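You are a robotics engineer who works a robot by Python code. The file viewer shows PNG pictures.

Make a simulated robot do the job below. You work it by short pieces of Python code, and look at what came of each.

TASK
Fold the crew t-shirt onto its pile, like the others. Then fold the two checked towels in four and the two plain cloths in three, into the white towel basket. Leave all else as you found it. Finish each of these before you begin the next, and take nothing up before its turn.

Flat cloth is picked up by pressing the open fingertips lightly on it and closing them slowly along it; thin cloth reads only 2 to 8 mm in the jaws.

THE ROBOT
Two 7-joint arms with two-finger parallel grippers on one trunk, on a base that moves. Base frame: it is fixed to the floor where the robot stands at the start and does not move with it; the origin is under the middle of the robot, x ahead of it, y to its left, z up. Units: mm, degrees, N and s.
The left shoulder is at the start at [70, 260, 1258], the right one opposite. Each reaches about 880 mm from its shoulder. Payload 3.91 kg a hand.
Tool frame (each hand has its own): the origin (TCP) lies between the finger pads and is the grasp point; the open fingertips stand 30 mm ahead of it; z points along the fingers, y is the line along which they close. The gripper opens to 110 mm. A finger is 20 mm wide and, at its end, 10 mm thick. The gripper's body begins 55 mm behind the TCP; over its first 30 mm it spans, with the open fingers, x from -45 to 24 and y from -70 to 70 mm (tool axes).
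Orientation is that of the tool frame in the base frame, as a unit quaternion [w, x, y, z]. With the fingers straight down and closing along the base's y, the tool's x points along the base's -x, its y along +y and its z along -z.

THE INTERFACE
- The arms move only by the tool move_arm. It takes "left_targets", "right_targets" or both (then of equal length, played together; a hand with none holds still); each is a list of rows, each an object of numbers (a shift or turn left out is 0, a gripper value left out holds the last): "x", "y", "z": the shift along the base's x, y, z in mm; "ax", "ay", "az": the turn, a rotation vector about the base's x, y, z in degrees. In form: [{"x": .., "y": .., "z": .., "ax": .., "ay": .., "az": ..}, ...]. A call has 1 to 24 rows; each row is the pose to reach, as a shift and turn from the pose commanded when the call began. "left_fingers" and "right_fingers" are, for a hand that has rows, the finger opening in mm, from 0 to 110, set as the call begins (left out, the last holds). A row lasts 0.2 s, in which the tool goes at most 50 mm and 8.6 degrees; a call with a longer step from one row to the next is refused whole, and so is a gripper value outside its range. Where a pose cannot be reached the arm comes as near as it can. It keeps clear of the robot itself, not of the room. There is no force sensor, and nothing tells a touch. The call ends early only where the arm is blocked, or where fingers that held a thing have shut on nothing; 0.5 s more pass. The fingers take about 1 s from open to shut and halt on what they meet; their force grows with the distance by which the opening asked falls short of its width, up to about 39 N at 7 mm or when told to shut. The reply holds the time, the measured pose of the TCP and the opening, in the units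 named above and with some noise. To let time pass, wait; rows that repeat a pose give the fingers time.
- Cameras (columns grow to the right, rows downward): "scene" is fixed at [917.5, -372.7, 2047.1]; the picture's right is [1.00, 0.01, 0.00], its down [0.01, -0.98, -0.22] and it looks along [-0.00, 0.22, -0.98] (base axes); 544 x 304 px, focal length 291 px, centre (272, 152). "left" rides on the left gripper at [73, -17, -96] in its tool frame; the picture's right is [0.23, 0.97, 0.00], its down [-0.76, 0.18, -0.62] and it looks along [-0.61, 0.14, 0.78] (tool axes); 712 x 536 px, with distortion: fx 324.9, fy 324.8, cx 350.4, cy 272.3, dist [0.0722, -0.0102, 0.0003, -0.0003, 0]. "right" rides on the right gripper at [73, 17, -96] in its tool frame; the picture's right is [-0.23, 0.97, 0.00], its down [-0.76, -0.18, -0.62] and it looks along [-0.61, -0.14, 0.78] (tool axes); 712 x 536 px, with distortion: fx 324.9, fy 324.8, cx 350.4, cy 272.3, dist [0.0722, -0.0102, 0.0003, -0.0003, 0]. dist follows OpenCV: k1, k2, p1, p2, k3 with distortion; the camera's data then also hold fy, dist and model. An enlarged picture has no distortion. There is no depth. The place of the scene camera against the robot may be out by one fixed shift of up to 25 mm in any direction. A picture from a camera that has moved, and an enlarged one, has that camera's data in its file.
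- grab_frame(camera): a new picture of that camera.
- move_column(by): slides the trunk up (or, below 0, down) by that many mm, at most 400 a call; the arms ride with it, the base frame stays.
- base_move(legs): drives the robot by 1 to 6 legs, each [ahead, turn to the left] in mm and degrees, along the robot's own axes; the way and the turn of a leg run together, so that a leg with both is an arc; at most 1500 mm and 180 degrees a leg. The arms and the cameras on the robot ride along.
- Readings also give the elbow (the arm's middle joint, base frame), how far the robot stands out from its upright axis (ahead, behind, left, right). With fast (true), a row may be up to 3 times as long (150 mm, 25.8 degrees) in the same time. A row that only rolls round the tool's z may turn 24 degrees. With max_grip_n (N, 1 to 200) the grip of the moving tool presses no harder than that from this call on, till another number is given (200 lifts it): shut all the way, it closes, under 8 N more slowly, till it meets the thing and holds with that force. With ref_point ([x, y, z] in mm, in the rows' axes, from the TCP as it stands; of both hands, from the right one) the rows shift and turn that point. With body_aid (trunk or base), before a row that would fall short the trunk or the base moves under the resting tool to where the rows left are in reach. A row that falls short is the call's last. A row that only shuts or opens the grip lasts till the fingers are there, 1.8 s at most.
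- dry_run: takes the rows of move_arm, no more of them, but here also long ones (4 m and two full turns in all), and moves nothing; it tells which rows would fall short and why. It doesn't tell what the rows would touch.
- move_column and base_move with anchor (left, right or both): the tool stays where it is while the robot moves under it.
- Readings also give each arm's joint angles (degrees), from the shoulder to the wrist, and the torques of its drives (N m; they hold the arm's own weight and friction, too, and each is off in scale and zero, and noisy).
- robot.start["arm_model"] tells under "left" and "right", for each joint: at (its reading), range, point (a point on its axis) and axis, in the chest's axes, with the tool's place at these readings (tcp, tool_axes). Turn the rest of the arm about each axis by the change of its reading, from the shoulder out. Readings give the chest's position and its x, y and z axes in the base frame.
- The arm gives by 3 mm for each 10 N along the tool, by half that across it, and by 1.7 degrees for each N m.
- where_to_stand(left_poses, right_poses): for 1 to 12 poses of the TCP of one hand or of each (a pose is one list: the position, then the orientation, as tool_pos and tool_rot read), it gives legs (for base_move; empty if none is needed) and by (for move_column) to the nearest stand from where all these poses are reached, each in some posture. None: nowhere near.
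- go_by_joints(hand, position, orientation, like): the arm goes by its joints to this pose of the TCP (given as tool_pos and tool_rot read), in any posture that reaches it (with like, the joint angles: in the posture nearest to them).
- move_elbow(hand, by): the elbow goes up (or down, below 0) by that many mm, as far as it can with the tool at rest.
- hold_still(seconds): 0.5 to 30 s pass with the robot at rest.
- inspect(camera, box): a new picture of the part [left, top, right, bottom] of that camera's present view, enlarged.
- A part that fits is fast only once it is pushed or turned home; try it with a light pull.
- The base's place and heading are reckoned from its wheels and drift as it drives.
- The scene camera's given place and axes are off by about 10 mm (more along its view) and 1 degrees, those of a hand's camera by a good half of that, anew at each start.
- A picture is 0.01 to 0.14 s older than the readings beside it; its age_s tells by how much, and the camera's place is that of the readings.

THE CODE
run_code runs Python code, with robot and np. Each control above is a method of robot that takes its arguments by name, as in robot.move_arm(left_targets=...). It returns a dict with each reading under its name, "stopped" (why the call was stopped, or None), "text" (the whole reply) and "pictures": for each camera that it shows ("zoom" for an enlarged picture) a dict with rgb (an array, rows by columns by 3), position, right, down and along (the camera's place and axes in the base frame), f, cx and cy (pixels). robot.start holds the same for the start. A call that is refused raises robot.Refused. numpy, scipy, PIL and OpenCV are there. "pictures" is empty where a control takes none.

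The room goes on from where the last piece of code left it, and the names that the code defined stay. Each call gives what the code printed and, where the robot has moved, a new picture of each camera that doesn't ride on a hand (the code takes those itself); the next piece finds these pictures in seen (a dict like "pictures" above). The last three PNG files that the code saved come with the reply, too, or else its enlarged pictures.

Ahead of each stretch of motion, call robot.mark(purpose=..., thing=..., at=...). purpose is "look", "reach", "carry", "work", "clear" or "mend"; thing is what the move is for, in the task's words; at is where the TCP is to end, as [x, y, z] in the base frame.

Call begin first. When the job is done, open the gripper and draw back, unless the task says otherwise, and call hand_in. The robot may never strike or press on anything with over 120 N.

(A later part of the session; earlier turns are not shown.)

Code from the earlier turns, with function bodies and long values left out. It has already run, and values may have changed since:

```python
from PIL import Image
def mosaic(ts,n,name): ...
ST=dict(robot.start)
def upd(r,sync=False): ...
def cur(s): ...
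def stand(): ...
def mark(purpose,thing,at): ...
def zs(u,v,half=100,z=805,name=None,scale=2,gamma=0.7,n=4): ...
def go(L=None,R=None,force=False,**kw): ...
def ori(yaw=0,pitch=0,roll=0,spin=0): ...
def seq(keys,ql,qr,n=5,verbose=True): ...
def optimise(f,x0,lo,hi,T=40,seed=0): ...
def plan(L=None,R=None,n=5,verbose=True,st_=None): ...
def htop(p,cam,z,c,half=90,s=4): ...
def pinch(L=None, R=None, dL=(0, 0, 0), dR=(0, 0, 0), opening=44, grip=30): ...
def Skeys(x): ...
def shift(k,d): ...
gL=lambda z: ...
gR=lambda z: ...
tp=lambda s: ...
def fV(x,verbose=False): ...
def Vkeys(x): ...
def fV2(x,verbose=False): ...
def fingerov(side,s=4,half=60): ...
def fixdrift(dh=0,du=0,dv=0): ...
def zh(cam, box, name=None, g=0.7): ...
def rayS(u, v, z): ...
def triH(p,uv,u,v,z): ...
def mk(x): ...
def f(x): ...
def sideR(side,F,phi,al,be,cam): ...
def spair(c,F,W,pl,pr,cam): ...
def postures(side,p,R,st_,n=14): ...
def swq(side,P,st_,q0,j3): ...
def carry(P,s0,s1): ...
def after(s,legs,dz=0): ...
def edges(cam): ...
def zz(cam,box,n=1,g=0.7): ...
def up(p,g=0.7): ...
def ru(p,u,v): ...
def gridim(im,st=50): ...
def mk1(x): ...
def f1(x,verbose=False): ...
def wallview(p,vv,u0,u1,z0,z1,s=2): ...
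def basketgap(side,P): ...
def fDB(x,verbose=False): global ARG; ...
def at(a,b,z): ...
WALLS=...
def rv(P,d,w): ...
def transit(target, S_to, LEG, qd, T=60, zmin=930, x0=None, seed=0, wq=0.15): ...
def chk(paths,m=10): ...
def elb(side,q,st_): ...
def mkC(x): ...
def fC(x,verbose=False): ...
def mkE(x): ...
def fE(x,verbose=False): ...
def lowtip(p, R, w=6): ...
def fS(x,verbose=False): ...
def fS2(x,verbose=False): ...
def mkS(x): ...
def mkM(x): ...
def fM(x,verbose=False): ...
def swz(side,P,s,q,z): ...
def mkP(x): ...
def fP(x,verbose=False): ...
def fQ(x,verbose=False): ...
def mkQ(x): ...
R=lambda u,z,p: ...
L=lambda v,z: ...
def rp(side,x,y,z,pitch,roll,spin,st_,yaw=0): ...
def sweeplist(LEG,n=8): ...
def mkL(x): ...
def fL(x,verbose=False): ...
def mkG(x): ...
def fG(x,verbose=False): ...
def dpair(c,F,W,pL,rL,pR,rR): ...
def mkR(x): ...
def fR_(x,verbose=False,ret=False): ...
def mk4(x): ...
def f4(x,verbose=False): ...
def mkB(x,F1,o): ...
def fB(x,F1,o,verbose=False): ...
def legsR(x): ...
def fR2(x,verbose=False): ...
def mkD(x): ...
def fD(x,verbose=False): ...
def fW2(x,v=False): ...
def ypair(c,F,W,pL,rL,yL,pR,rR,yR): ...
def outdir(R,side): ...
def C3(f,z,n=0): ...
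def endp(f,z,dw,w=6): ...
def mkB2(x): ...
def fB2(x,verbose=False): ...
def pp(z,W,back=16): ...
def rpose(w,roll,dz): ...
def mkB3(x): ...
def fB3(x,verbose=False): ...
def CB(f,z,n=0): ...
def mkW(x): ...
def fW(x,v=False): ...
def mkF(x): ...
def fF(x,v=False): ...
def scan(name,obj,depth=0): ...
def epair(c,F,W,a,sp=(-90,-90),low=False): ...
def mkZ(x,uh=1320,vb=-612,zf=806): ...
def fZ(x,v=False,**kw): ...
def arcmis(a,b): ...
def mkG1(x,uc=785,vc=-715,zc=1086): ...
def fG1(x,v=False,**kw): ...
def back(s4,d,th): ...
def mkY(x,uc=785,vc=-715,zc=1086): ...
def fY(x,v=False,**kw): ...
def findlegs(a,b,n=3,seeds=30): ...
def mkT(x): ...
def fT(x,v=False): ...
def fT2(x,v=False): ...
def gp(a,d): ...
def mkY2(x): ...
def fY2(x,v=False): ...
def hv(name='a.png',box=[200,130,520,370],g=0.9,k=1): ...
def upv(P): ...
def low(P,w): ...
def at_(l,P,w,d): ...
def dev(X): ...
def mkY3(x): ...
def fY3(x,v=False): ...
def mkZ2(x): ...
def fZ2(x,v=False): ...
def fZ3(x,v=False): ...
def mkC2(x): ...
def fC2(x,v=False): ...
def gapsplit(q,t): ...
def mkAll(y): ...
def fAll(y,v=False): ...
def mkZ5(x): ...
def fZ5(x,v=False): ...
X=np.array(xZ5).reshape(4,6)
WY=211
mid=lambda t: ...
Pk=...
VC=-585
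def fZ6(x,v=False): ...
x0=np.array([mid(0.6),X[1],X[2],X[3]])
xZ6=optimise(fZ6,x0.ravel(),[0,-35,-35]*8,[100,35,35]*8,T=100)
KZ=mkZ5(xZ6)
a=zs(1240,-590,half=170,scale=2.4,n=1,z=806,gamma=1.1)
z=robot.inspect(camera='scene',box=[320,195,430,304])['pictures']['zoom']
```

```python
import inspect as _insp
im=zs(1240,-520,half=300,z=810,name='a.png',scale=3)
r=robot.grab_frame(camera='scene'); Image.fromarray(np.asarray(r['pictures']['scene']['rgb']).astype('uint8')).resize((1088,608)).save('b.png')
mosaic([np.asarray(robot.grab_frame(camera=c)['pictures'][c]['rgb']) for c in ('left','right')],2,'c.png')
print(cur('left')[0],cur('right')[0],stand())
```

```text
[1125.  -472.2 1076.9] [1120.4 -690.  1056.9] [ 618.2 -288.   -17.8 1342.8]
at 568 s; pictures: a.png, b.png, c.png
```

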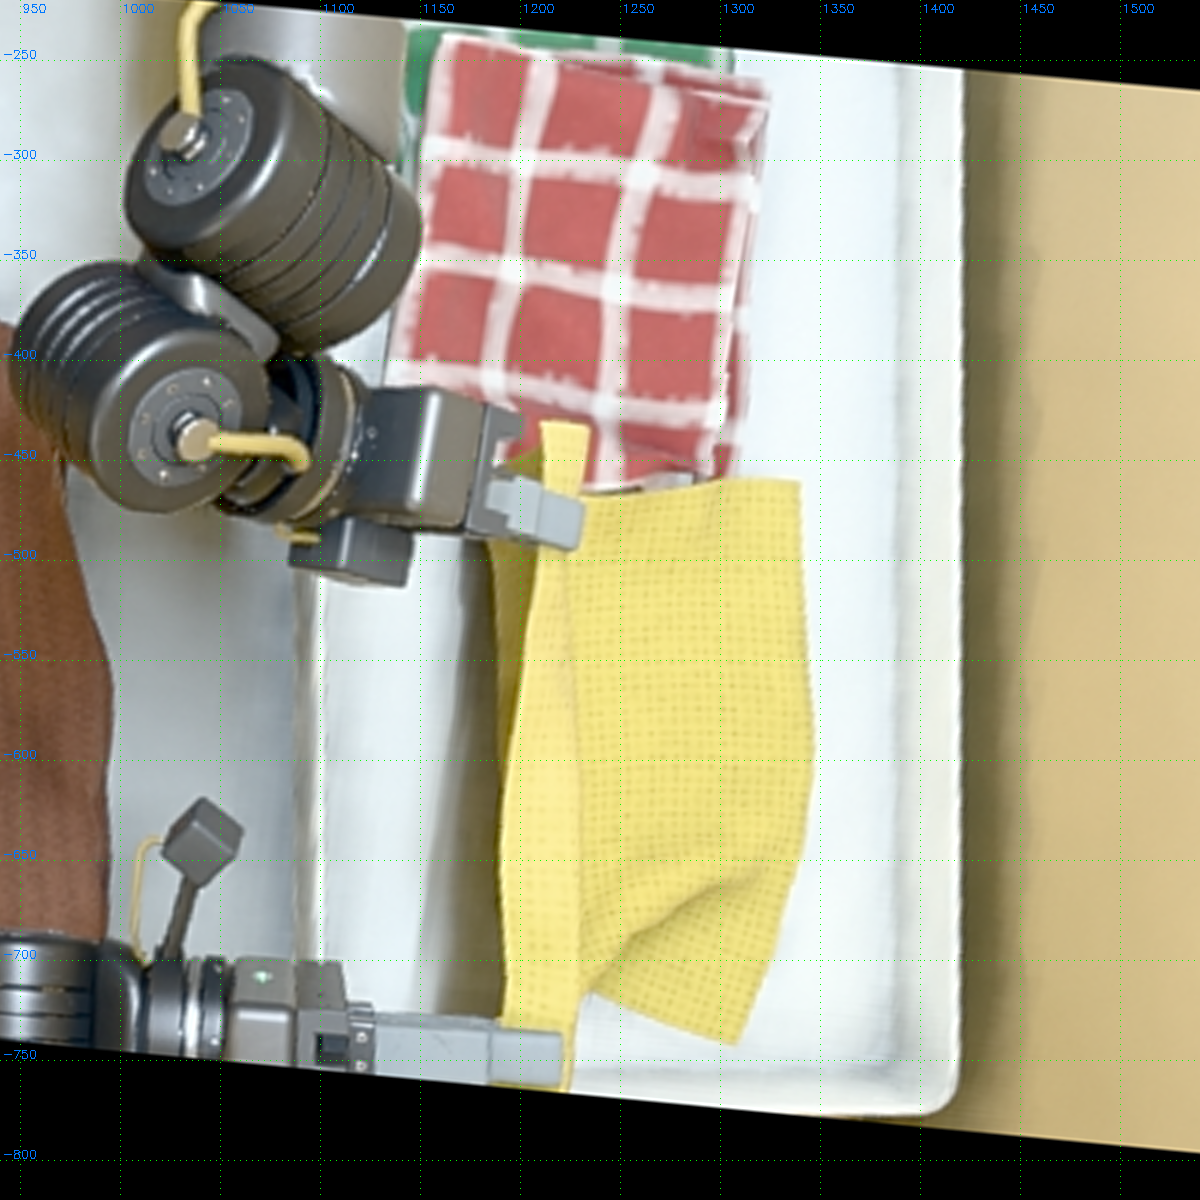

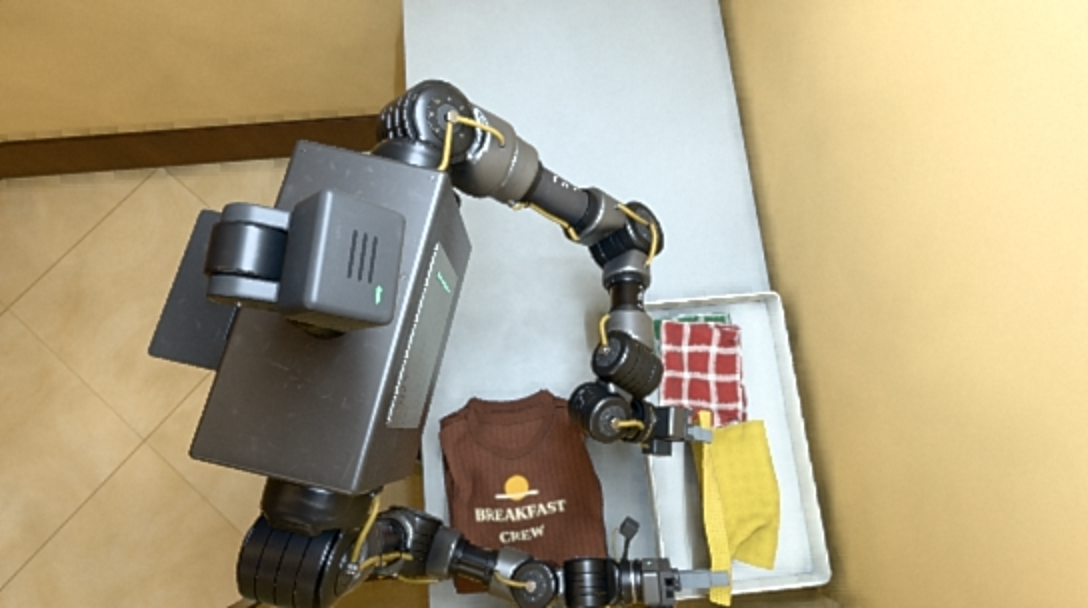

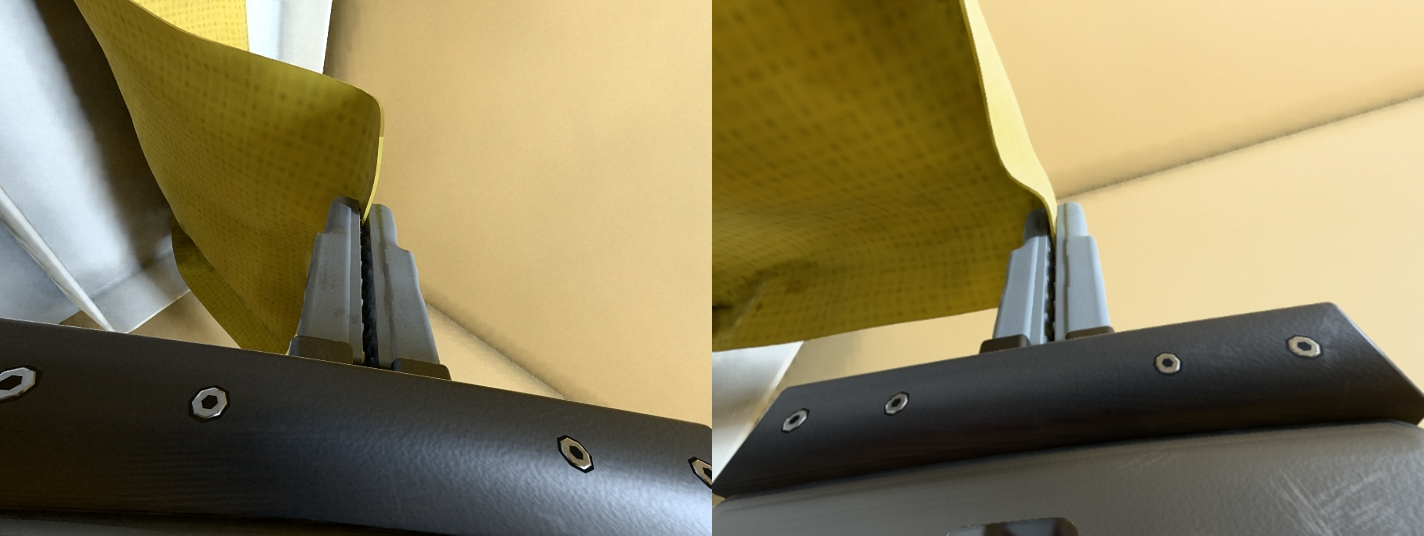

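```python
X=np.array(xZ6).reshape(4,6)
L1,R1=epair((1150,VC,1090),0,WY,X[1])
mark('work','yellow plain cloth',R1[0])
r=go(L=[L1],R=[R1],step=15)
im=zs(1250,-600,half=200,z=810,name='a.png',scale=2.5)
```

```text
Traceback (most recent call last):
  File "code322", line 5, in <module>
    r=go(L=[L1],R=[R1],step=15)
  File "code62", line 25, in go
    return _go2(L=L,R=R,**kw)
  File "code20", line 10, in go
    if 'fall short' in r['text']: raise RuntimeError('dry run: '+r['text'])
                                  ^^^^^^^^^^^^^^^^^^^^^^^^^^^^^^^^^^^^^^^^^
RuntimeError: dry run: left hand would fall short: row 2 (row 2: the arm would meet the robot's body; short by 8.0 mm and 0.0 degrees; the last pose is in reach with the trunk moved by 50.0 mm; with body_aid the robot looks for a place from which the rows are in reach)
at 568 s; pictures: scene
```

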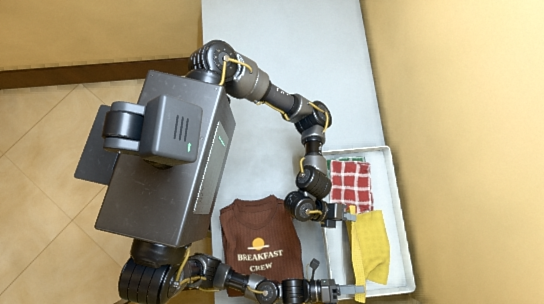

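```python
for pl in (56,54,52):
    a=X[1].copy();a[0]=pl
    L1,R1=epair((1150,VC,1090),0,WY,a)
    try:
        go(L=[L1],R=[R1],step=15,dry=True);print(pl,'ok')
    except Exception as e: print(pl,e)
```

```text
left q min [  45.    2.  -64.  110.  -37. -106.   14.] max [  47.    4.  -59.  111.  -36. -105.   20.] end [  45.    2.  -59.  111.  -36. -106.   14.] elbow [1028. -157. 1087.] [1038. -150. 1096.]
right q min [  3.   5.   3. 106. -19.  -9.  99.] max [  4.   5.   3. 108. -19.  -7. 100.] end [  4.   5.   3. 108. -19.  -9. 100.] elbow [ 644. -610.  969.] [ 647. -608.  969.]
2 rows; left hand would fall short: row 2 (row 2: the arm would meet the robot's body; short by 14.0 mm and 1.0 degrees; the last pose is in reach with the trunk moved by 50.0 mm; with body_aid the robot looks for a place from which the rows are in reach)
56 ok
left q min [  43.    1.  -65.  109.  -37. -106.   11.] max [  47.    4.  -56.  111.  -35. -104.   21.] end [  43.    1.  -56.  111.  -35. -106.   11.] elbow [1019. -161. 1080.] [1039. -149. 1096.]
right q min [  3.   5.   3. 105. -19.  -9.  99.] max [  4.   5.   3. 108. -19.  -6. 100.] end [  4.   5.   3. 108. -19.  -9. 100.] elbow [ 643. -610.  968.] [ 647. -607.  969.]
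3 rows; left hand would fall short: row 2, 3 (row 2: the arm would meet the robot's body; short by 6.0 mm and 1.0 degrees; the last pose is in reach with the trunk moved by 50.0 mm; with body_aid the robot looks for a place from which the rows are in reach)
54 ok
left q min [  42.    0.  -64.  109.  -37. -106.    7.] max [  47.    4.  -53.  111.  -34. -104.   20.] end [  42.    0.  -53.  111.  -34. -106.    7.] elbow [1010. -165. 1073.] [1036. -149. 1093.]
right q min [  3.   5.   3. 105. -19.  -9.  99.] max [  4.   5.   3. 108. -19.  -6. 100.] end [  4.   5.   3. 108. -19.  -9. 100.] elbow [ 643. -610.  968.] [ 647. -607.  969.]
3 rows; left hand would fall short: row 2, 3 (row 2: the arm would meet the robot's body; short by 9.0 mm and 2.0 degrees; the last pose is in reach with the trunk moved by 50.0 mm; with body_aid the robot looks for a place from which the rows are in reach)
52 ok
at 568 s; pictures: scene
```

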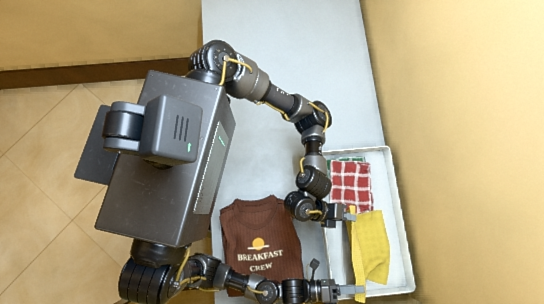

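```python
mark('work','yellow plain cloth',cur('right')[0]+[0,0,28])
r=upd(robot.move_column(by=28),True)
print(cur('left')[0],cur('right')[0],stand())
im=zs(1250,-600,half=200,z=810,name='a.png',scale=2.5)
```

```text
[1123.6 -473.4 1105.3] [1119.2 -691.  1084.5] [ 618.2 -288.   -17.8 1371.1]
at 570 s; pictures: scene, a.png
```

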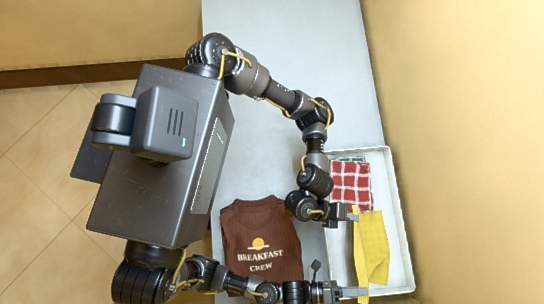

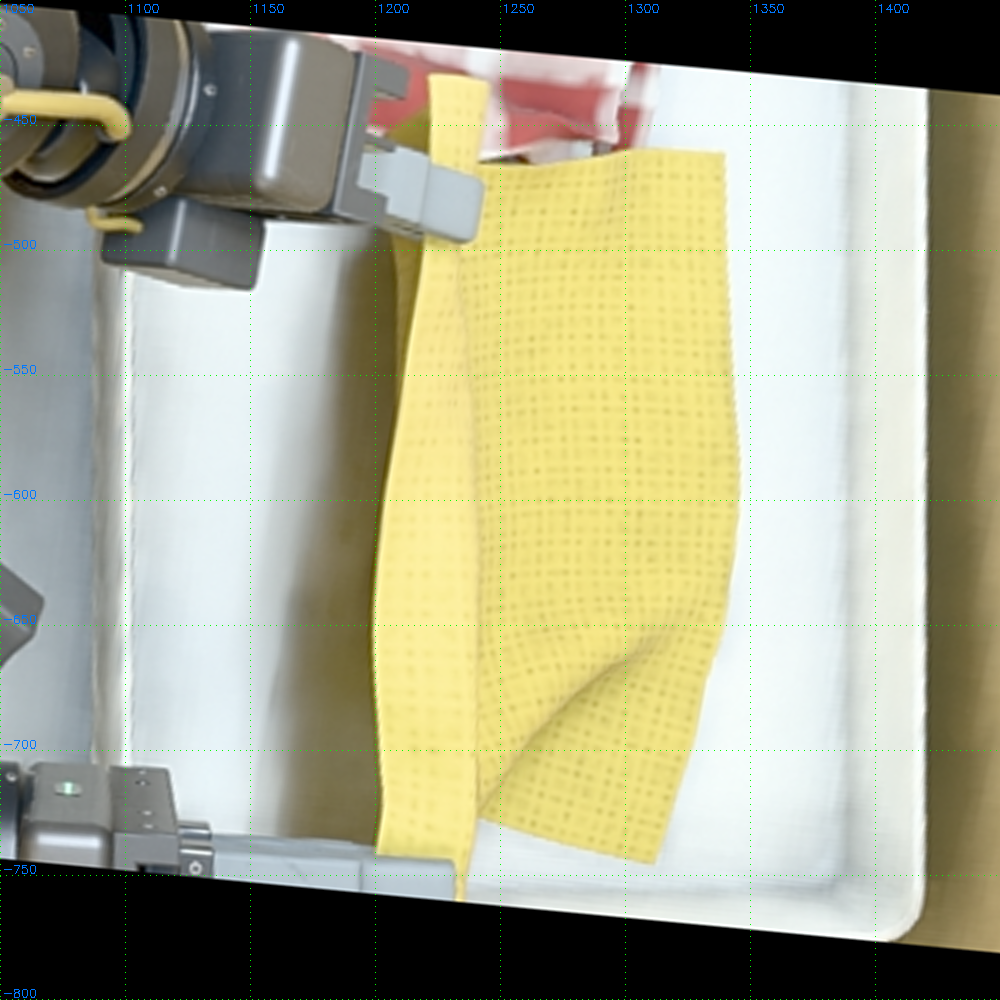

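```python
mosaic([(255*(np.rot90(np.asarray(robot.grab_frame(camera=c)['pictures'][c]['rgb']),1)/255.)**0.7).astype('uint8') for c in ('left','right')],2,'c.png')
```

```text
at 570 s; pictures: c.png
```

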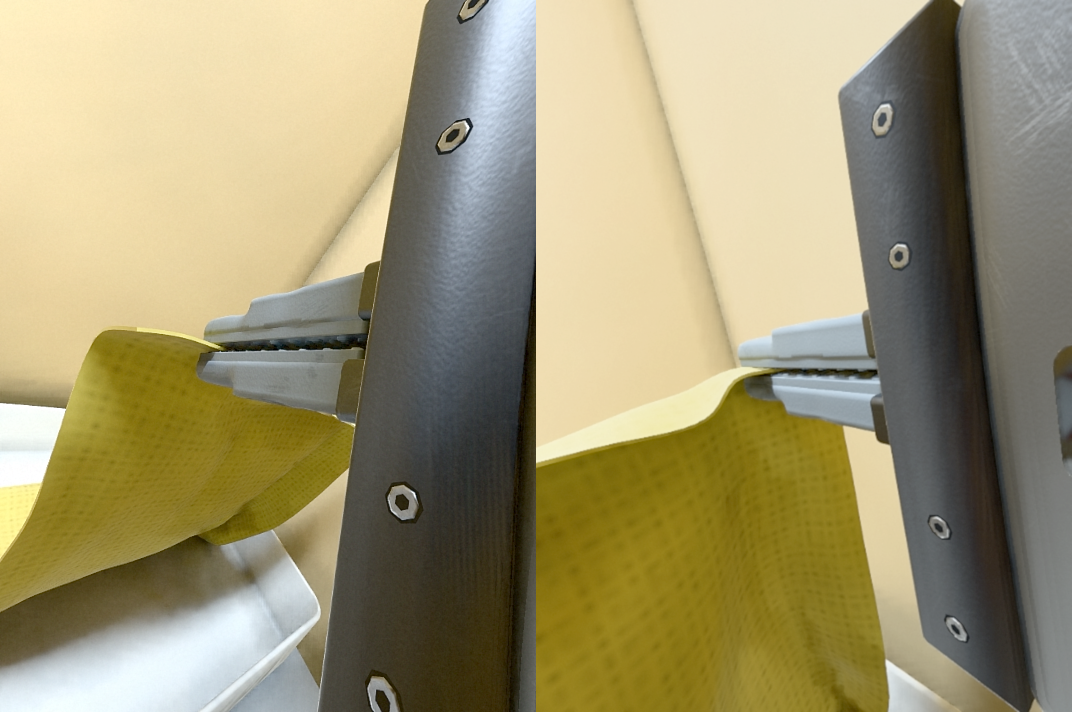

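```python
mark('work','yellow plain cloth',cur('right')[0]+[0,0,20])
r=upd(robot.move_column(by=20),True)
print(cur('left')[0],cur('right')[0],stand())
im=zs(1250,-600,half=200,z=810,name='a.png',scale=2.5)
mosaic([(255*(np.rot90(np.asarray(robot.grab_frame(camera=c)['pictures'][c]['rgb']),1)/255.)**0.7).astype('uint8') for c in ('left','right')],2,'c.png')
```

```text
[1123.6 -473.5 1125.6] [1118.9 -691.5 1104.4] [ 618.2 -288.   -17.8 1391.7]
at 571 s; pictures: scene, a.png, c.png
```

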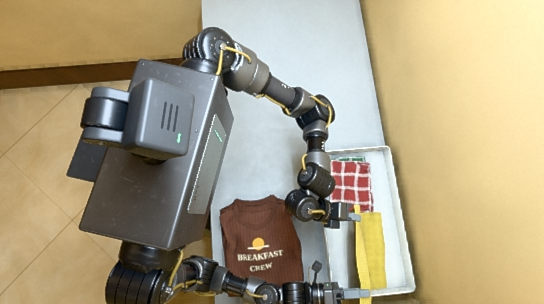

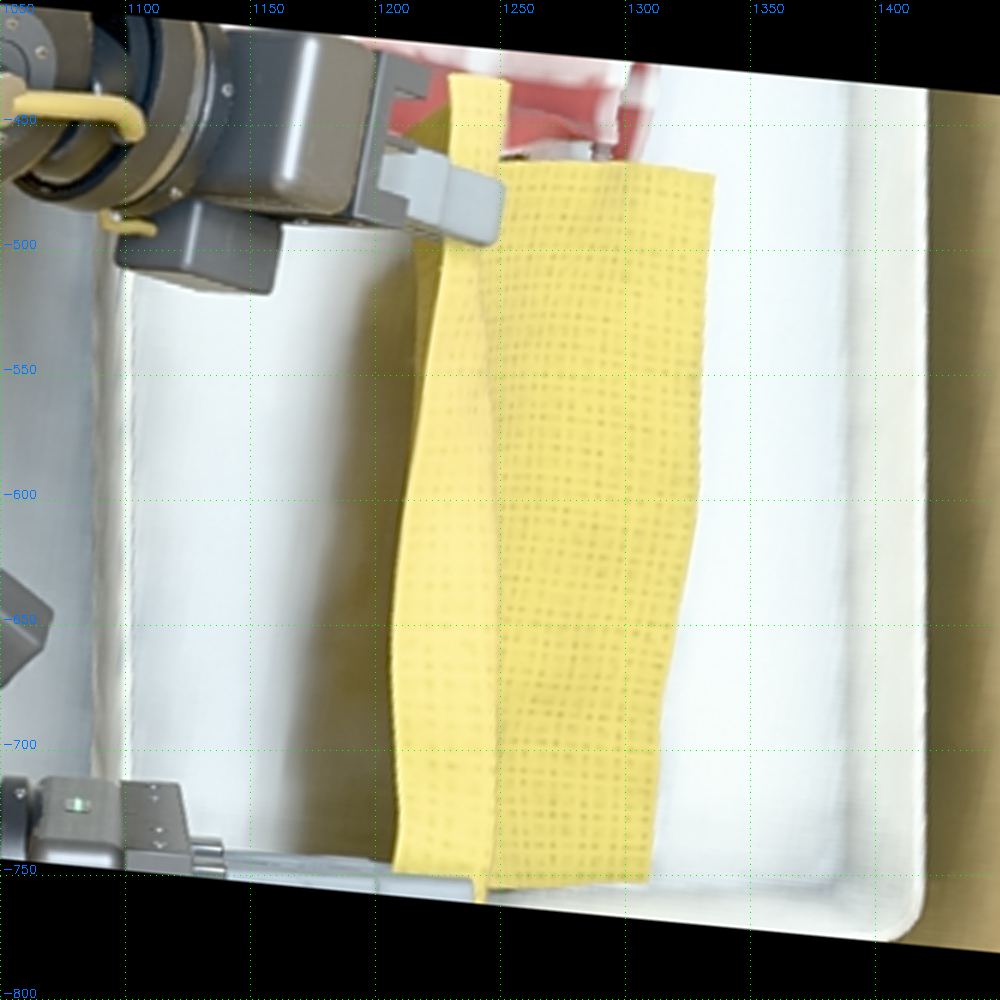

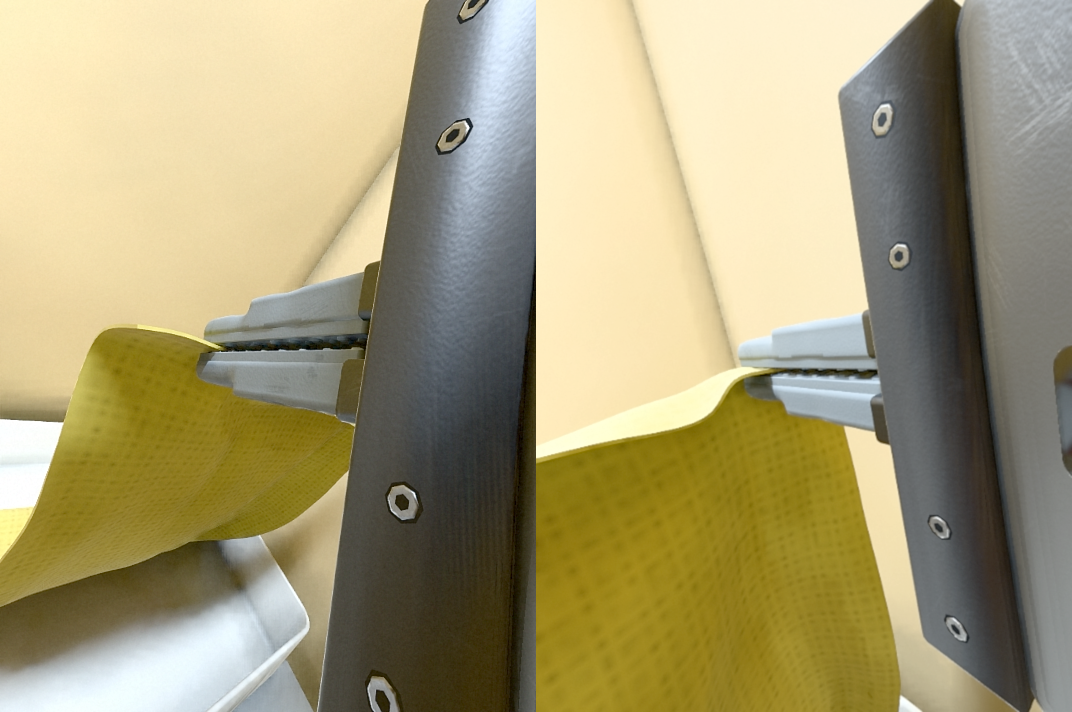

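```python
mark('work','yellow plain cloth',cur('right')[0]+[0,0,-48])
r=upd(robot.move_column(by=-48),True)
print(cur('left')[0],cur('right')[0],stand())
im=zs(1250,-600,half=200,z=810,name='a.png',scale=2.5)
print(WALLS)
print({k:ST[k] for k in ST if 'joint' in k})
```

```text
[1123.3 -473.9 1078.6] [1119.1 -691.8 1057.5] [ 618.2 -288.   -17.8 1342.1]
[([1087.5, -484.0, 836], [5, 278, 36]), ([1390.5, -484.0, 836], [5, 278, 36]), ([1239.0, -209.5, 836], [156, 5, 36]), ([1239.0, -757.5, 836], [156, 5, 36])]
{'left_joint angles': [49.6, 4.7, -69.7, 108.5, -36.9, -104.5, 24.9], 'left_joint torques': [17.83, -2.68, 8.11, 5.28, 0.82, -0.02, -0.04], 'right_joint angles': [2.6, 5.7, 3.1, 104.2, -18.7, -4.5, 99.1], 'right_joint torques': [12.1, 3.47, 0.25, 6.34, 0.37, 1.37, -0.04], "left joints allow a turn about the tool's z of": [0.0, -180.0], "right joints allow a turn about the tool's z of": [80.0, -290.0]}
at 573 s; pictures: scene, a.png
```

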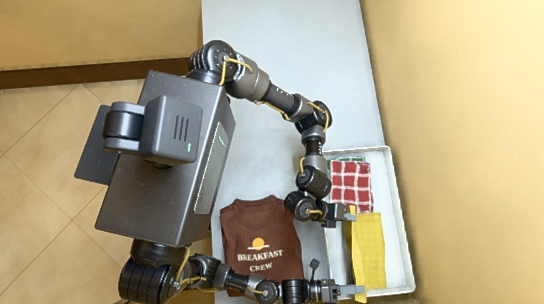

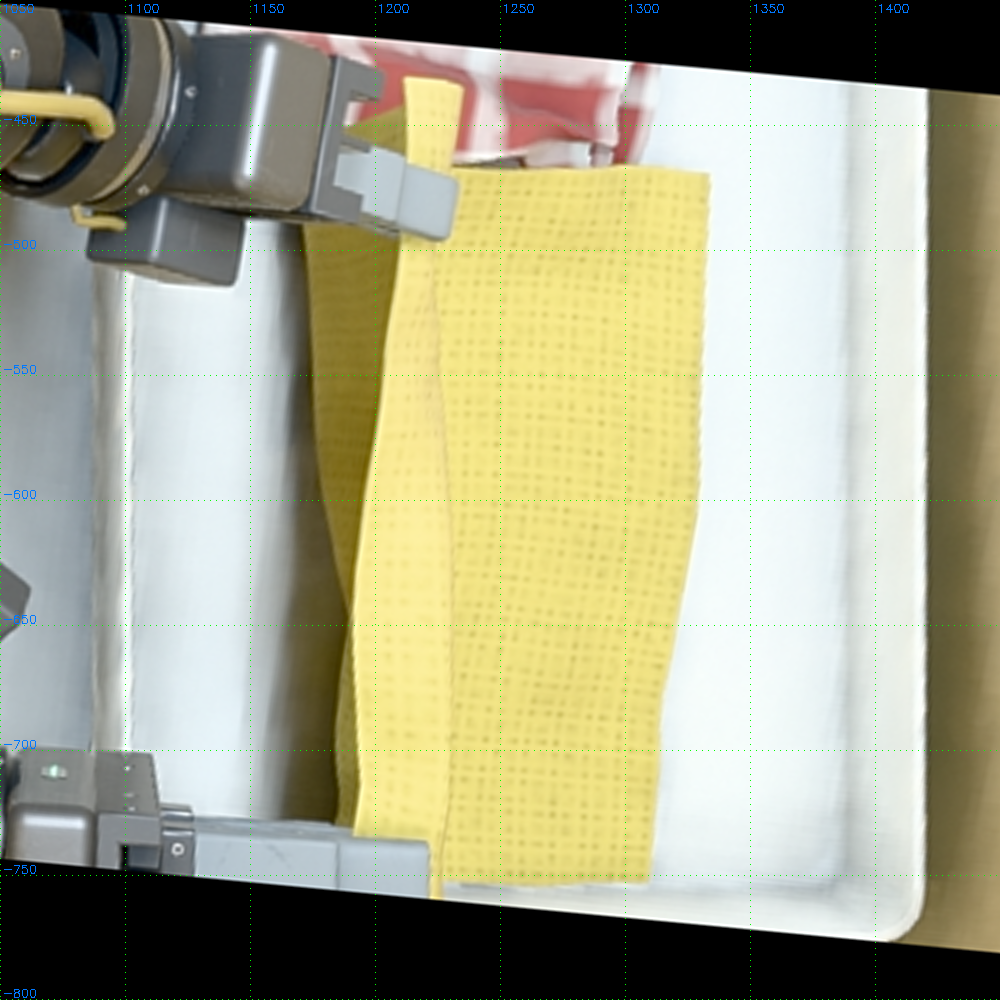

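```python
S=stand();qa=(np.array(ST['left_joint angles']),np.array(ST['right_joint angles']))
ZP7=[(1255,-600,1050,-3),(1325,-603,945,-4),(1272,-598,890,-4),(1203,-590,814,-4)]
def mkZ7(x):
    X=np.array(x).reshape(4,6)
    return [(S,cur('left'),cur('right'))]+[(S,*epair((u,v,z),F,WY,a,low=(i==3))) for i,((u,v,z,F),a) in enumerate(zip(ZP7,X))]
def fZ7(x,v=False):
    K=mkZ7(x);X=np.array(x).reshape(4,6);c,out=seq(K,*qa,n=4,verbose=v);d=dev(X)
    g=[min(basketgap('left',k[1]),basketgap('right',k[2])) for k in K[-3:]];c+=3*sum(max(0,13-a) for a in g)
    if v: print('basket',np.round(g),np.round(d).tolist(),[np.round(elb('right',a[1],S)).tolist() for a in out])
    return c+sum(3*max(0,-6-q[1]) for a in out[1:] for q in a)+0.04*np.abs(X[:3,[0,3]]-35).sum()+0.1*np.abs(X[3,[0,3]]-35).sum()+(0.08*d+0.018*d**2).sum()+sum(1.5*max(0,-103-q[5]) for a in out[1:] for q in a)
x0=np.array([[64,-7,0,80,11,-8],[67,0,-4,68,13,-6],[50,-3,0,50,8,-2],[32,-4.5,1,31,0,3]],float).ravel()
lo=np.tile([20,-25,-20,20,-20,-20],4);hi=np.tile([105,20,20,105,25,20],4)
xZ7=optimise(fZ7,x0,lo,hi,T=45);print(np.round(xZ7).reshape(4,6));fZ7(xZ7,True)
```

```text
evals 2596 cost 16.5
[[42. -5. -1. 79. 11. -9.]
 [35. -5. -0. 63.  5. -1.]
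 [35. -5. -1. 63.  9. -6.]
 [30. -5. -0. 21.  3. -4.]]
[ 618 -288  -18 1342] L [  50    5  -70  109  -37 -104   25] R [  3   5   3 104 -19  -5  99] {'gap': 103, 'trunk': 62, 'cam': 9, 'room': 38, 'lim': 10, 'j4': 104} err 0 jump 0
[ 618 -288  -18 1342] L [ 49  -4 -43  83 -36 -94  -1] R [ 21   6   0  93 -23 -30 107] {'gap': 94, 'trunk': 46, 'cam': 8, 'room': 34, 'lim': 14, 'j4': 82} err 0 jump 8
[ 618 -288  -18 1342] L [ 56  -4 -50  51 -29 -67  -3] R [ 33   4  -5  64 -20 -31 102] {'gap': 93, 'trunk': 48, 'cam': 18, 'room': 34, 'lim': 18, 'j4': 50} err 0 jump 10
[ 618 -288  -18 1342] L [ 49  -2 -56  59 -26 -69   0] R [ 24   5  -4  69 -20 -27 102] {'gap': 93, 'trunk': 48, 'cam': 43, 'room': 36, 'lim': 19, 'j4': 53} err 0 jump 2
[ 618 -288  -18 1342] L [ 41  -1 -61  62 -23 -69   3] R [ 33   3  -2  61 -31 -71 112] {'gap': 89, 'trunk': 48, 'cam': 43, 'room': 34, 'lim': 21, 'j4': 60} err 0 jump 12
basket [58. 28. 13.] [[1.0, 9.0], [0.0, 8.0], [0.0, 9.0], [0.0, 11.0]] [[640.0, -608.0, 968.0], [746.0, -646.0, 1001.0], [818.0, -652.0, 1043.0], [767.0, -642.0, 1010.0], [819.0, -643.0, 1041.0]]
at 573 s; pictures: none, as the robot has not moved
```

```python
X7=np.array(xZ7).reshape(4,6).copy();X7[0,0]=50;X7[1,0]=45;X7[2,0]=38
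fZ7(X7.ravel(),True)
K=mkZ7(X7.ravel())
mark('work','yellow plain cloth',K[2][2][0])
mid=epair((1295,-602,1010),-3.5,WY,(X7[0]+X7[1])/2)
chk({'left':[K[1][1],mid[0]],'right':[K[1][2],mid[1]]})
r=go(L=[K[1][1],mid[0]],R=[K[1][2],mid[1]],step=22)
im=zs(1250,-600,half=200,z=810,name='a.png',scale=2.5)
mosaic([(255*(np.rot90(np.asarray(robot.grab_frame(camera=c)['pictures'][c]['rgb']),1)/255.)**0.7).astype('uint8') for c in ('left','right')],2,'c.png')
```

```text
[ 618 -288  -18 1342] L [  50    5  -70  109  -37 -104   25] R [  3   5   3 104 -19  -5  99] {'gap': 103, 'trunk': 62, 'cam': 9, 'room': 38, 'lim': 10, 'j4': 104} err 0 jump 0
[ 618 -288  -18 1342] L [ 53   1 -55  85 -37 -91  11] R [ 21   6   0  93 -23 -30 107] {'gap': 91, 'trunk': 56, 'cam': 11, 'room': 34, 'lim': 14, 'j4': 84} err 0 jump 7
[ 618 -288  -18 1342] L [ 59   0 -70  57 -27 -64  12] R [ 33   4  -5  64 -20 -31 102] {'gap': 91, 'trunk': 56, 'cam': 27, 'room': 34, 'lim': 23, 'j4': 56} err 0 jump 8
[ 618 -288  -18 1342] L [ 53   0 -67  60 -30 -66  14] R [ 24   5  -4  69 -20 -27 102] {'gap': 92, 'trunk': 53, 'cam': 50, 'room': 36, 'lim': 22, 'j4': 57} err 0 jump 2
[ 618 -288  -18 1342] L [ 45  -1 -65  61 -32 -66  16] R [ 33   3  -2  61 -31 -71 112] {'gap': 89, 'trunk': 49, 'cam': 50, 'room': 34, 'lim': 22, 'j4': 60} err 0 jump 12
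basket [58. 28. 13.] [[0.0, 9.0], [0.0, 8.0], [0.0, 9.0], [0.0, 11.0]] [[640.0, -608.0, 968.0], [746.0, -646.0, 1001.0], [818.0, -652.0, 1043.0], [767.0, -642.0, 1010.0], [819.0, -643.0, 1041.0]]
basket gap {'left': 158, 'right': 107}
l pos [1281.  -491.8 1029.6] err [ 1.4  1.  -0.6] z-axis [ 73 -13 -67] w 1.8 q [ 57   2 -61  73 -33 -79  12] elbow [1070 -173 1147]
r pos [1260.1 -706.6 1018.2] err [ 0.   0.7 -1.3] z-axis [ 95   0 -31] w 2.1 q [ 27   5  -2  81 -23 -33 106] elbow [ 784 -647 1019]
stand [ 618.2 -288.   -17.8 1342.2] t 575.3
at 576 s; pictures: scene, a.png, c.png
```

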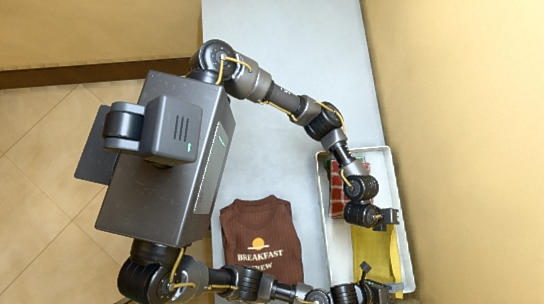

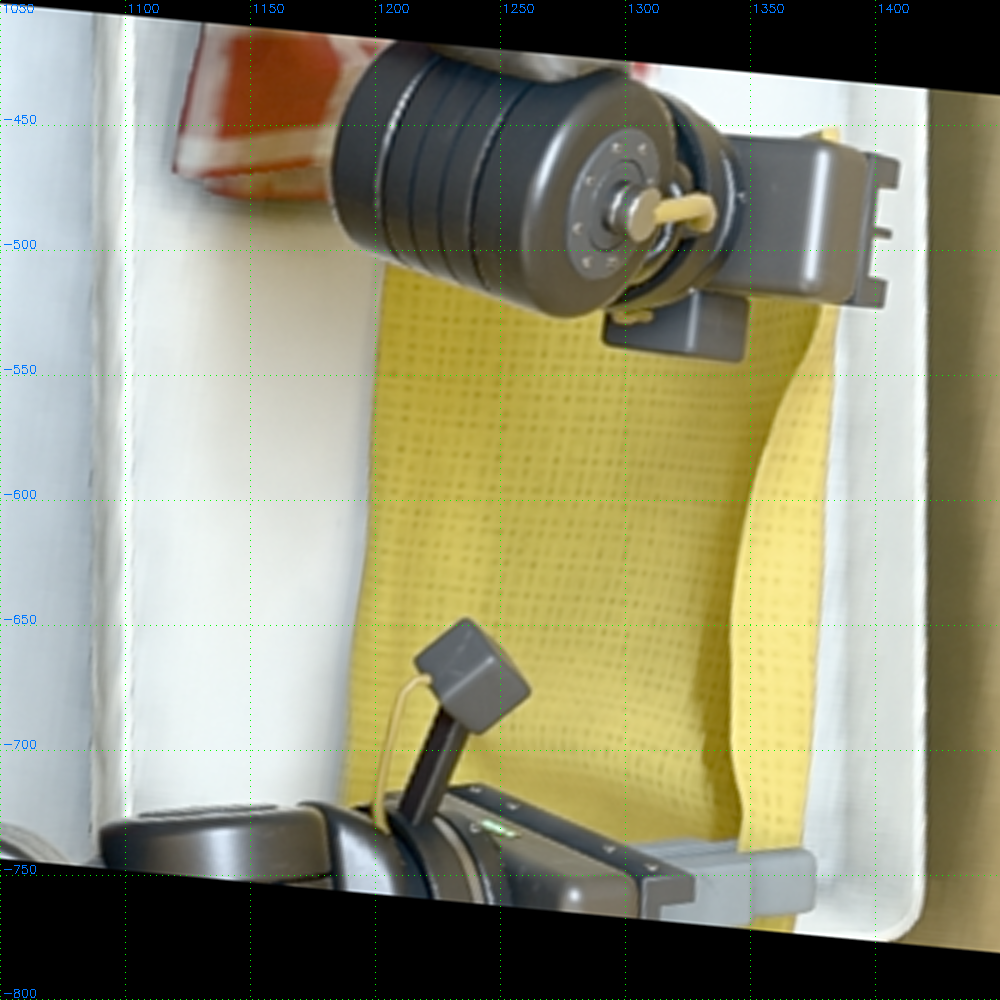

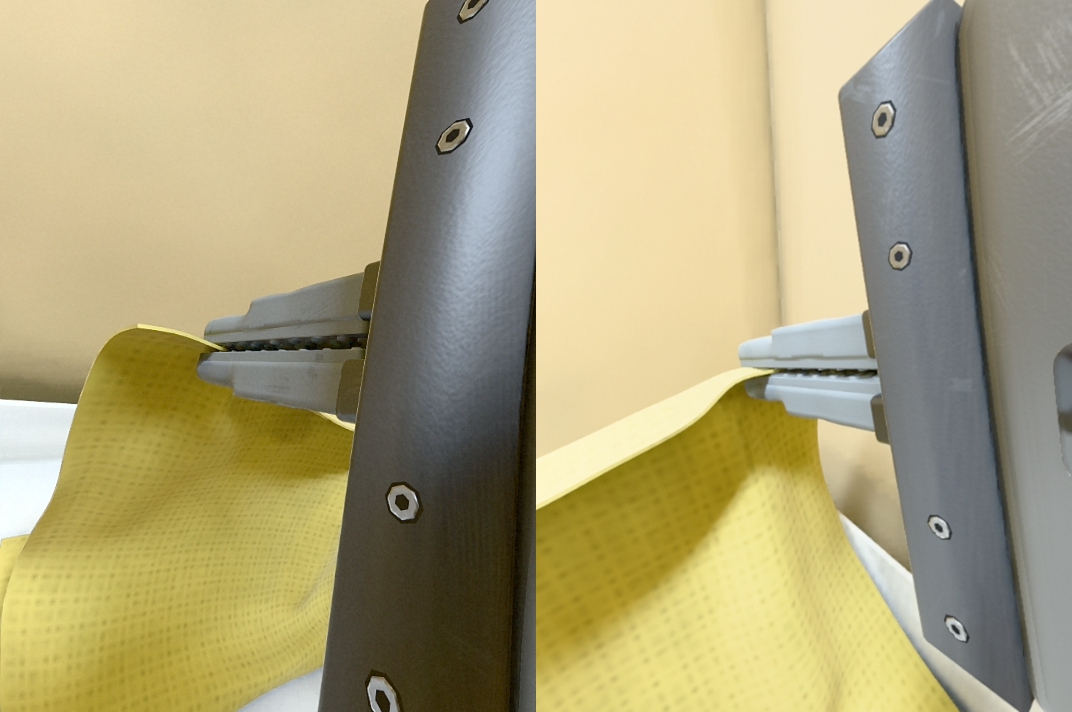

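```python
m2=epair((1322,-603,975),-4,WY,X7[1])
B=epair((1330,-603,940),-4,WY,X7[1])
chk({'left':[m2[0],B[0]],'right':[m2[1],B[1]]})
r=go(L=[m2[0],B[0]],R=[m2[1],B[1]],step=20)
im=zs(1250,-600,half=200,z=810,name='a.png',scale=2.5)
mosaic([(255*(np.rot90(np.asarray(robot.grab_frame(camera=c)['pictures'][c]['rgb']),1)/255.)**0.7).astype('uint8') for c in ('left','right')],2,'c.png')
```

```text
basket gap {'left': 83, 'right': 53}
l pos [1317.1 -493.4  960.8] err [ 0.7  0.3 -0.3] z-axis [ 70 -14 -70] w 1.8 q [ 59   0 -71  55 -25 -62  11] elbow [1070 -190 1157]
r pos [1295.4 -708.2  952.8] err [-0.4  0.1 -0.6] z-axis [ 90   0 -44] w 2.1 q [ 34   4  -5  62 -19 -29 100] elbow [ 823 -648 1045]
stand [ 618.2 -288.   -17.8 1342.9] t 577.7
at 578 s; pictures: scene, a.png, c.png
```

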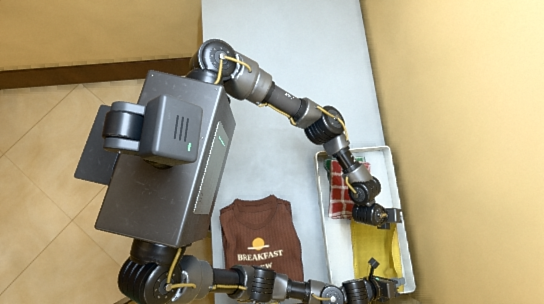

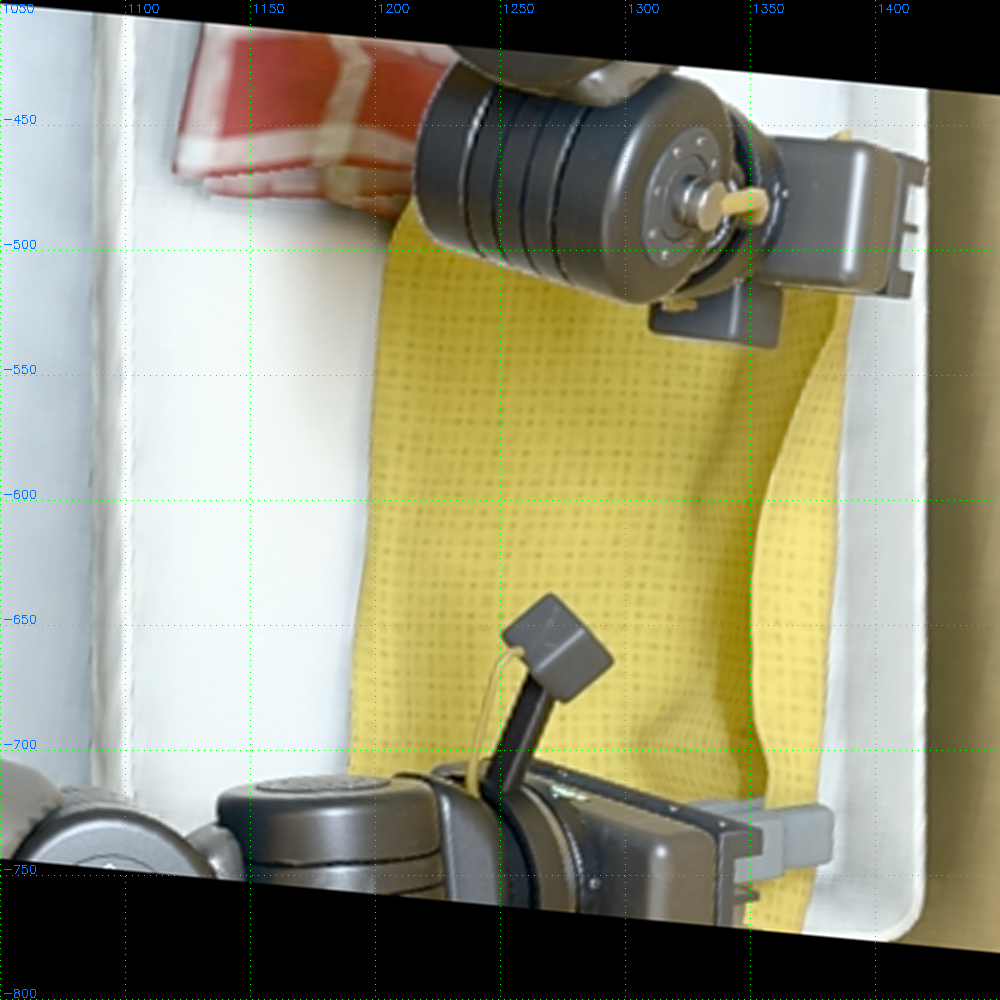

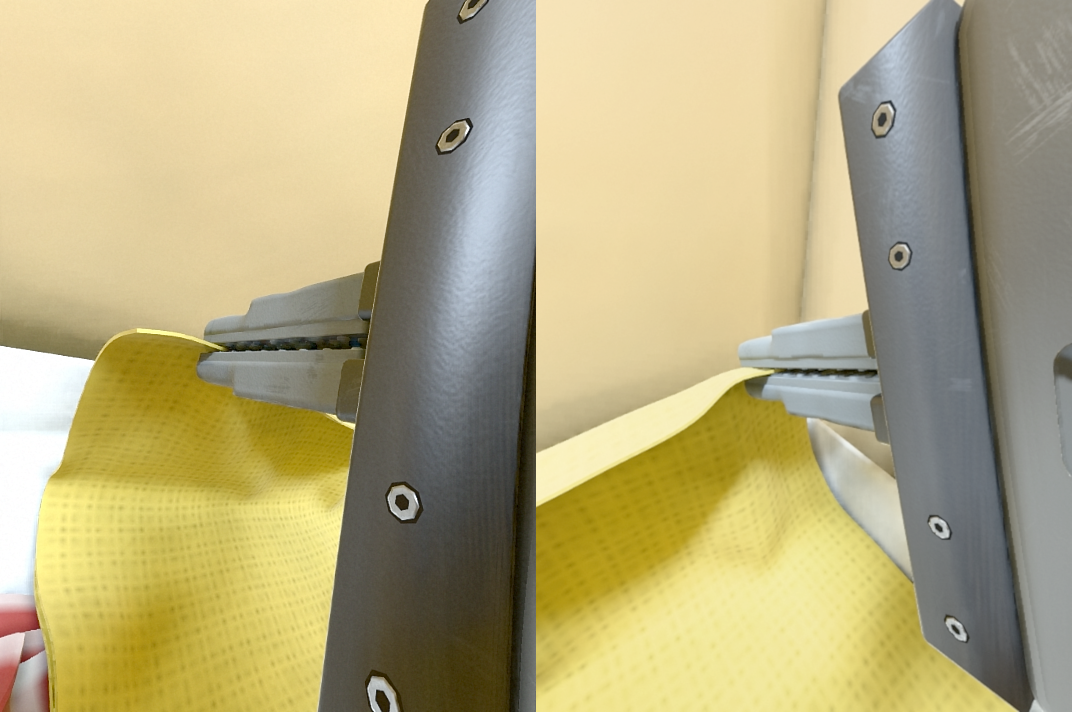

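```python
C1=epair((1275,-599,915),-4,WY,X7[2])
a2=(X7[2]+X7[3])/2
C2=epair((1230,-593,868),-4,WY,a2)
mark('work','yellow plain cloth',K[4][2][0])
chk({'left':[C1[0],C2[0]],'right':[C1[1],C2[1]]})
r=go(L=[C1[0],C2[0]],R=[C1[1],C2[1]],step=20)
im=zs(1250,-600,half=200,z=810,name='a.png',scale=2.5)
mosaic([(255*(np.rot90(np.asarray(robot.grab_frame(camera=c)['pictures'][c]['rgb']),1)/255.)**0.7).astype('uint8') for c in ('left','right')],2,'c.png')
```

```text
basket gap {'left': 55, 'right': 29}
l pos [1220.7 -483.6  891.8] err [-0.2  0.3 -1. ] z-axis [ 55 -13 -82] w 1.8 q [ 48   0 -64  65 -32 -70  15] elbow [1032 -172 1097]
r pos [1201.8 -697.9  889.5] err [-0.8  0.4 -0.7] z-axis [ 67   0 -74] w 2.1 q [ 25   5  -2  75 -29 -54 111] elbow [ 775 -642 1014]
stand [ 618.2 -288.   -17.8 1342.9] t 580.2
at 580 s; pictures: scene, a.png, c.png
```

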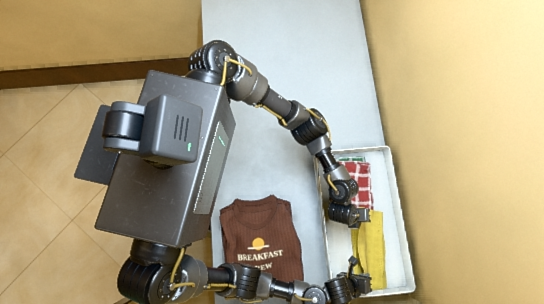

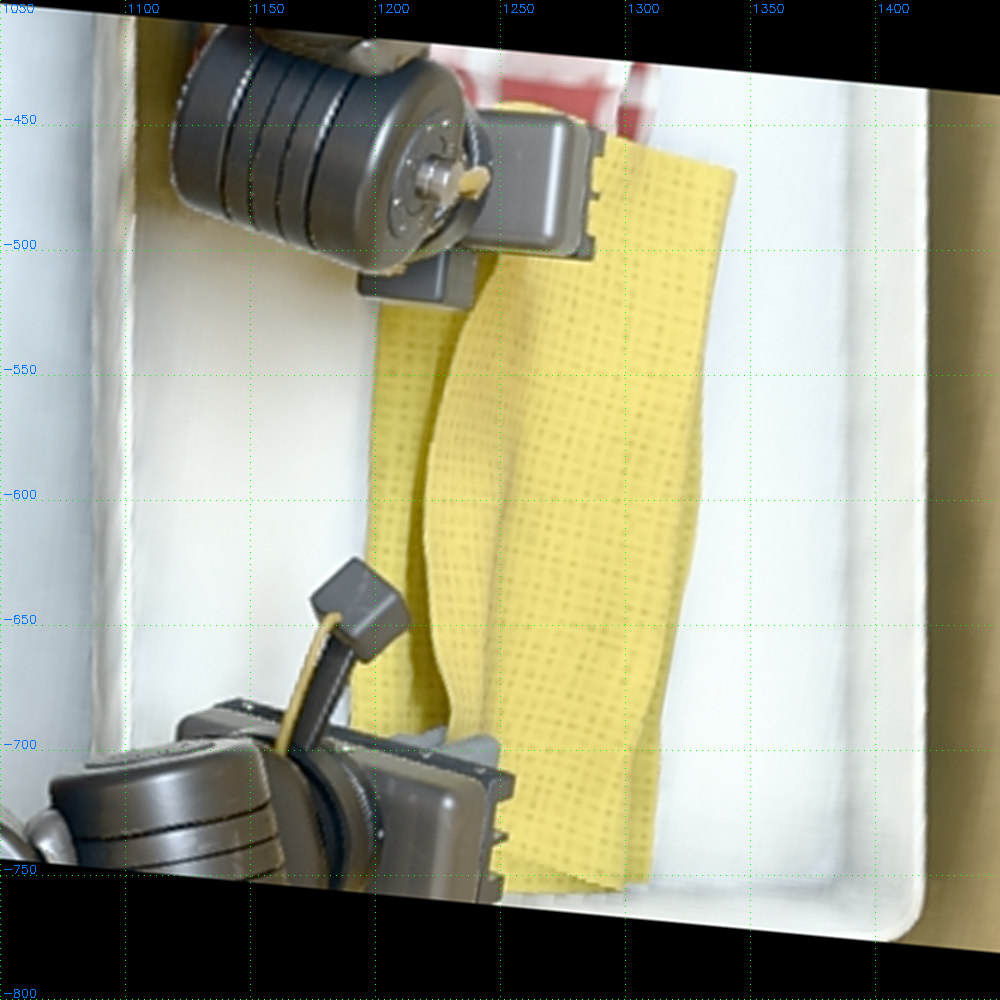

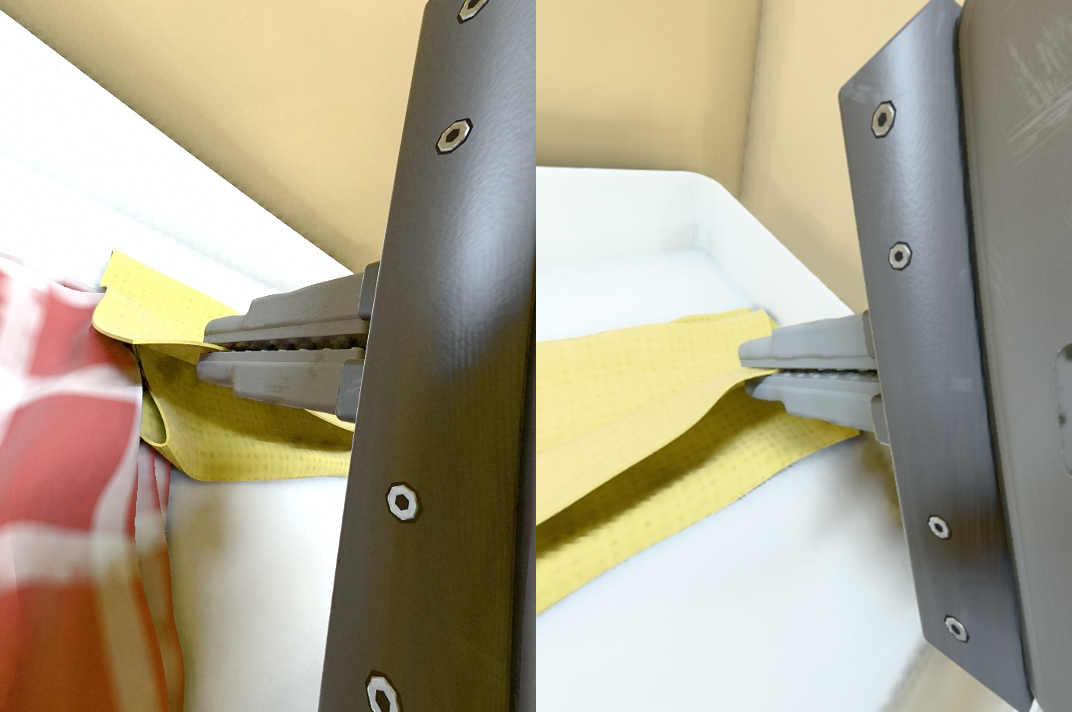

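```python
a=X7[3].copy();a[3]=24
Lq=lowtip([1219,-485,831],ori(-4+a[2],a[0],a[1],-90));Rq=lowtip([1199,-694,818],ori(-4+a[5],a[3],a[4],-90))
print(basketgap('left',Lq),basketgap('right',Rq))
chk({'left':[Lq],'right':[Rq]},11)
r=go(L=[Lq],R=[Rq],step=14,astep=6)
im=zs(1250,-600,half=200,z=810,name='a.png',scale=2.5)
mosaic([(255*(np.rot90(np.asarray(robot.grab_frame(camera=c)['pictures'][c]['rgb']),1)/255.)**0.7).astype('uint8') for c in ('left','right')],2,'c.png')
```

```text
29.573276392192504 12.90255827877686
basket gap {'left': 30, 'right': 13}
l pos [1204.7 -480.7  863. ] err [ 0.4  0.6 -0.6] z-axis [ 49 -13 -86] w 1.8 q [ 45   0 -62  62 -33 -68  14] elbow [1021 -175 1087]
r pos [1186.8 -693.1  850.4] err [ 0.1  1.  -0.3] z-axis [ 41   1 -91] w 2.1 q [ 31   3  -2  64 -30 -68 111] elbow [ 810 -640 1034]
stand [ 618.2 -288.   -17.8 1342.9] t 582.0
at 582 s; pictures: scene, a.png, c.png
```

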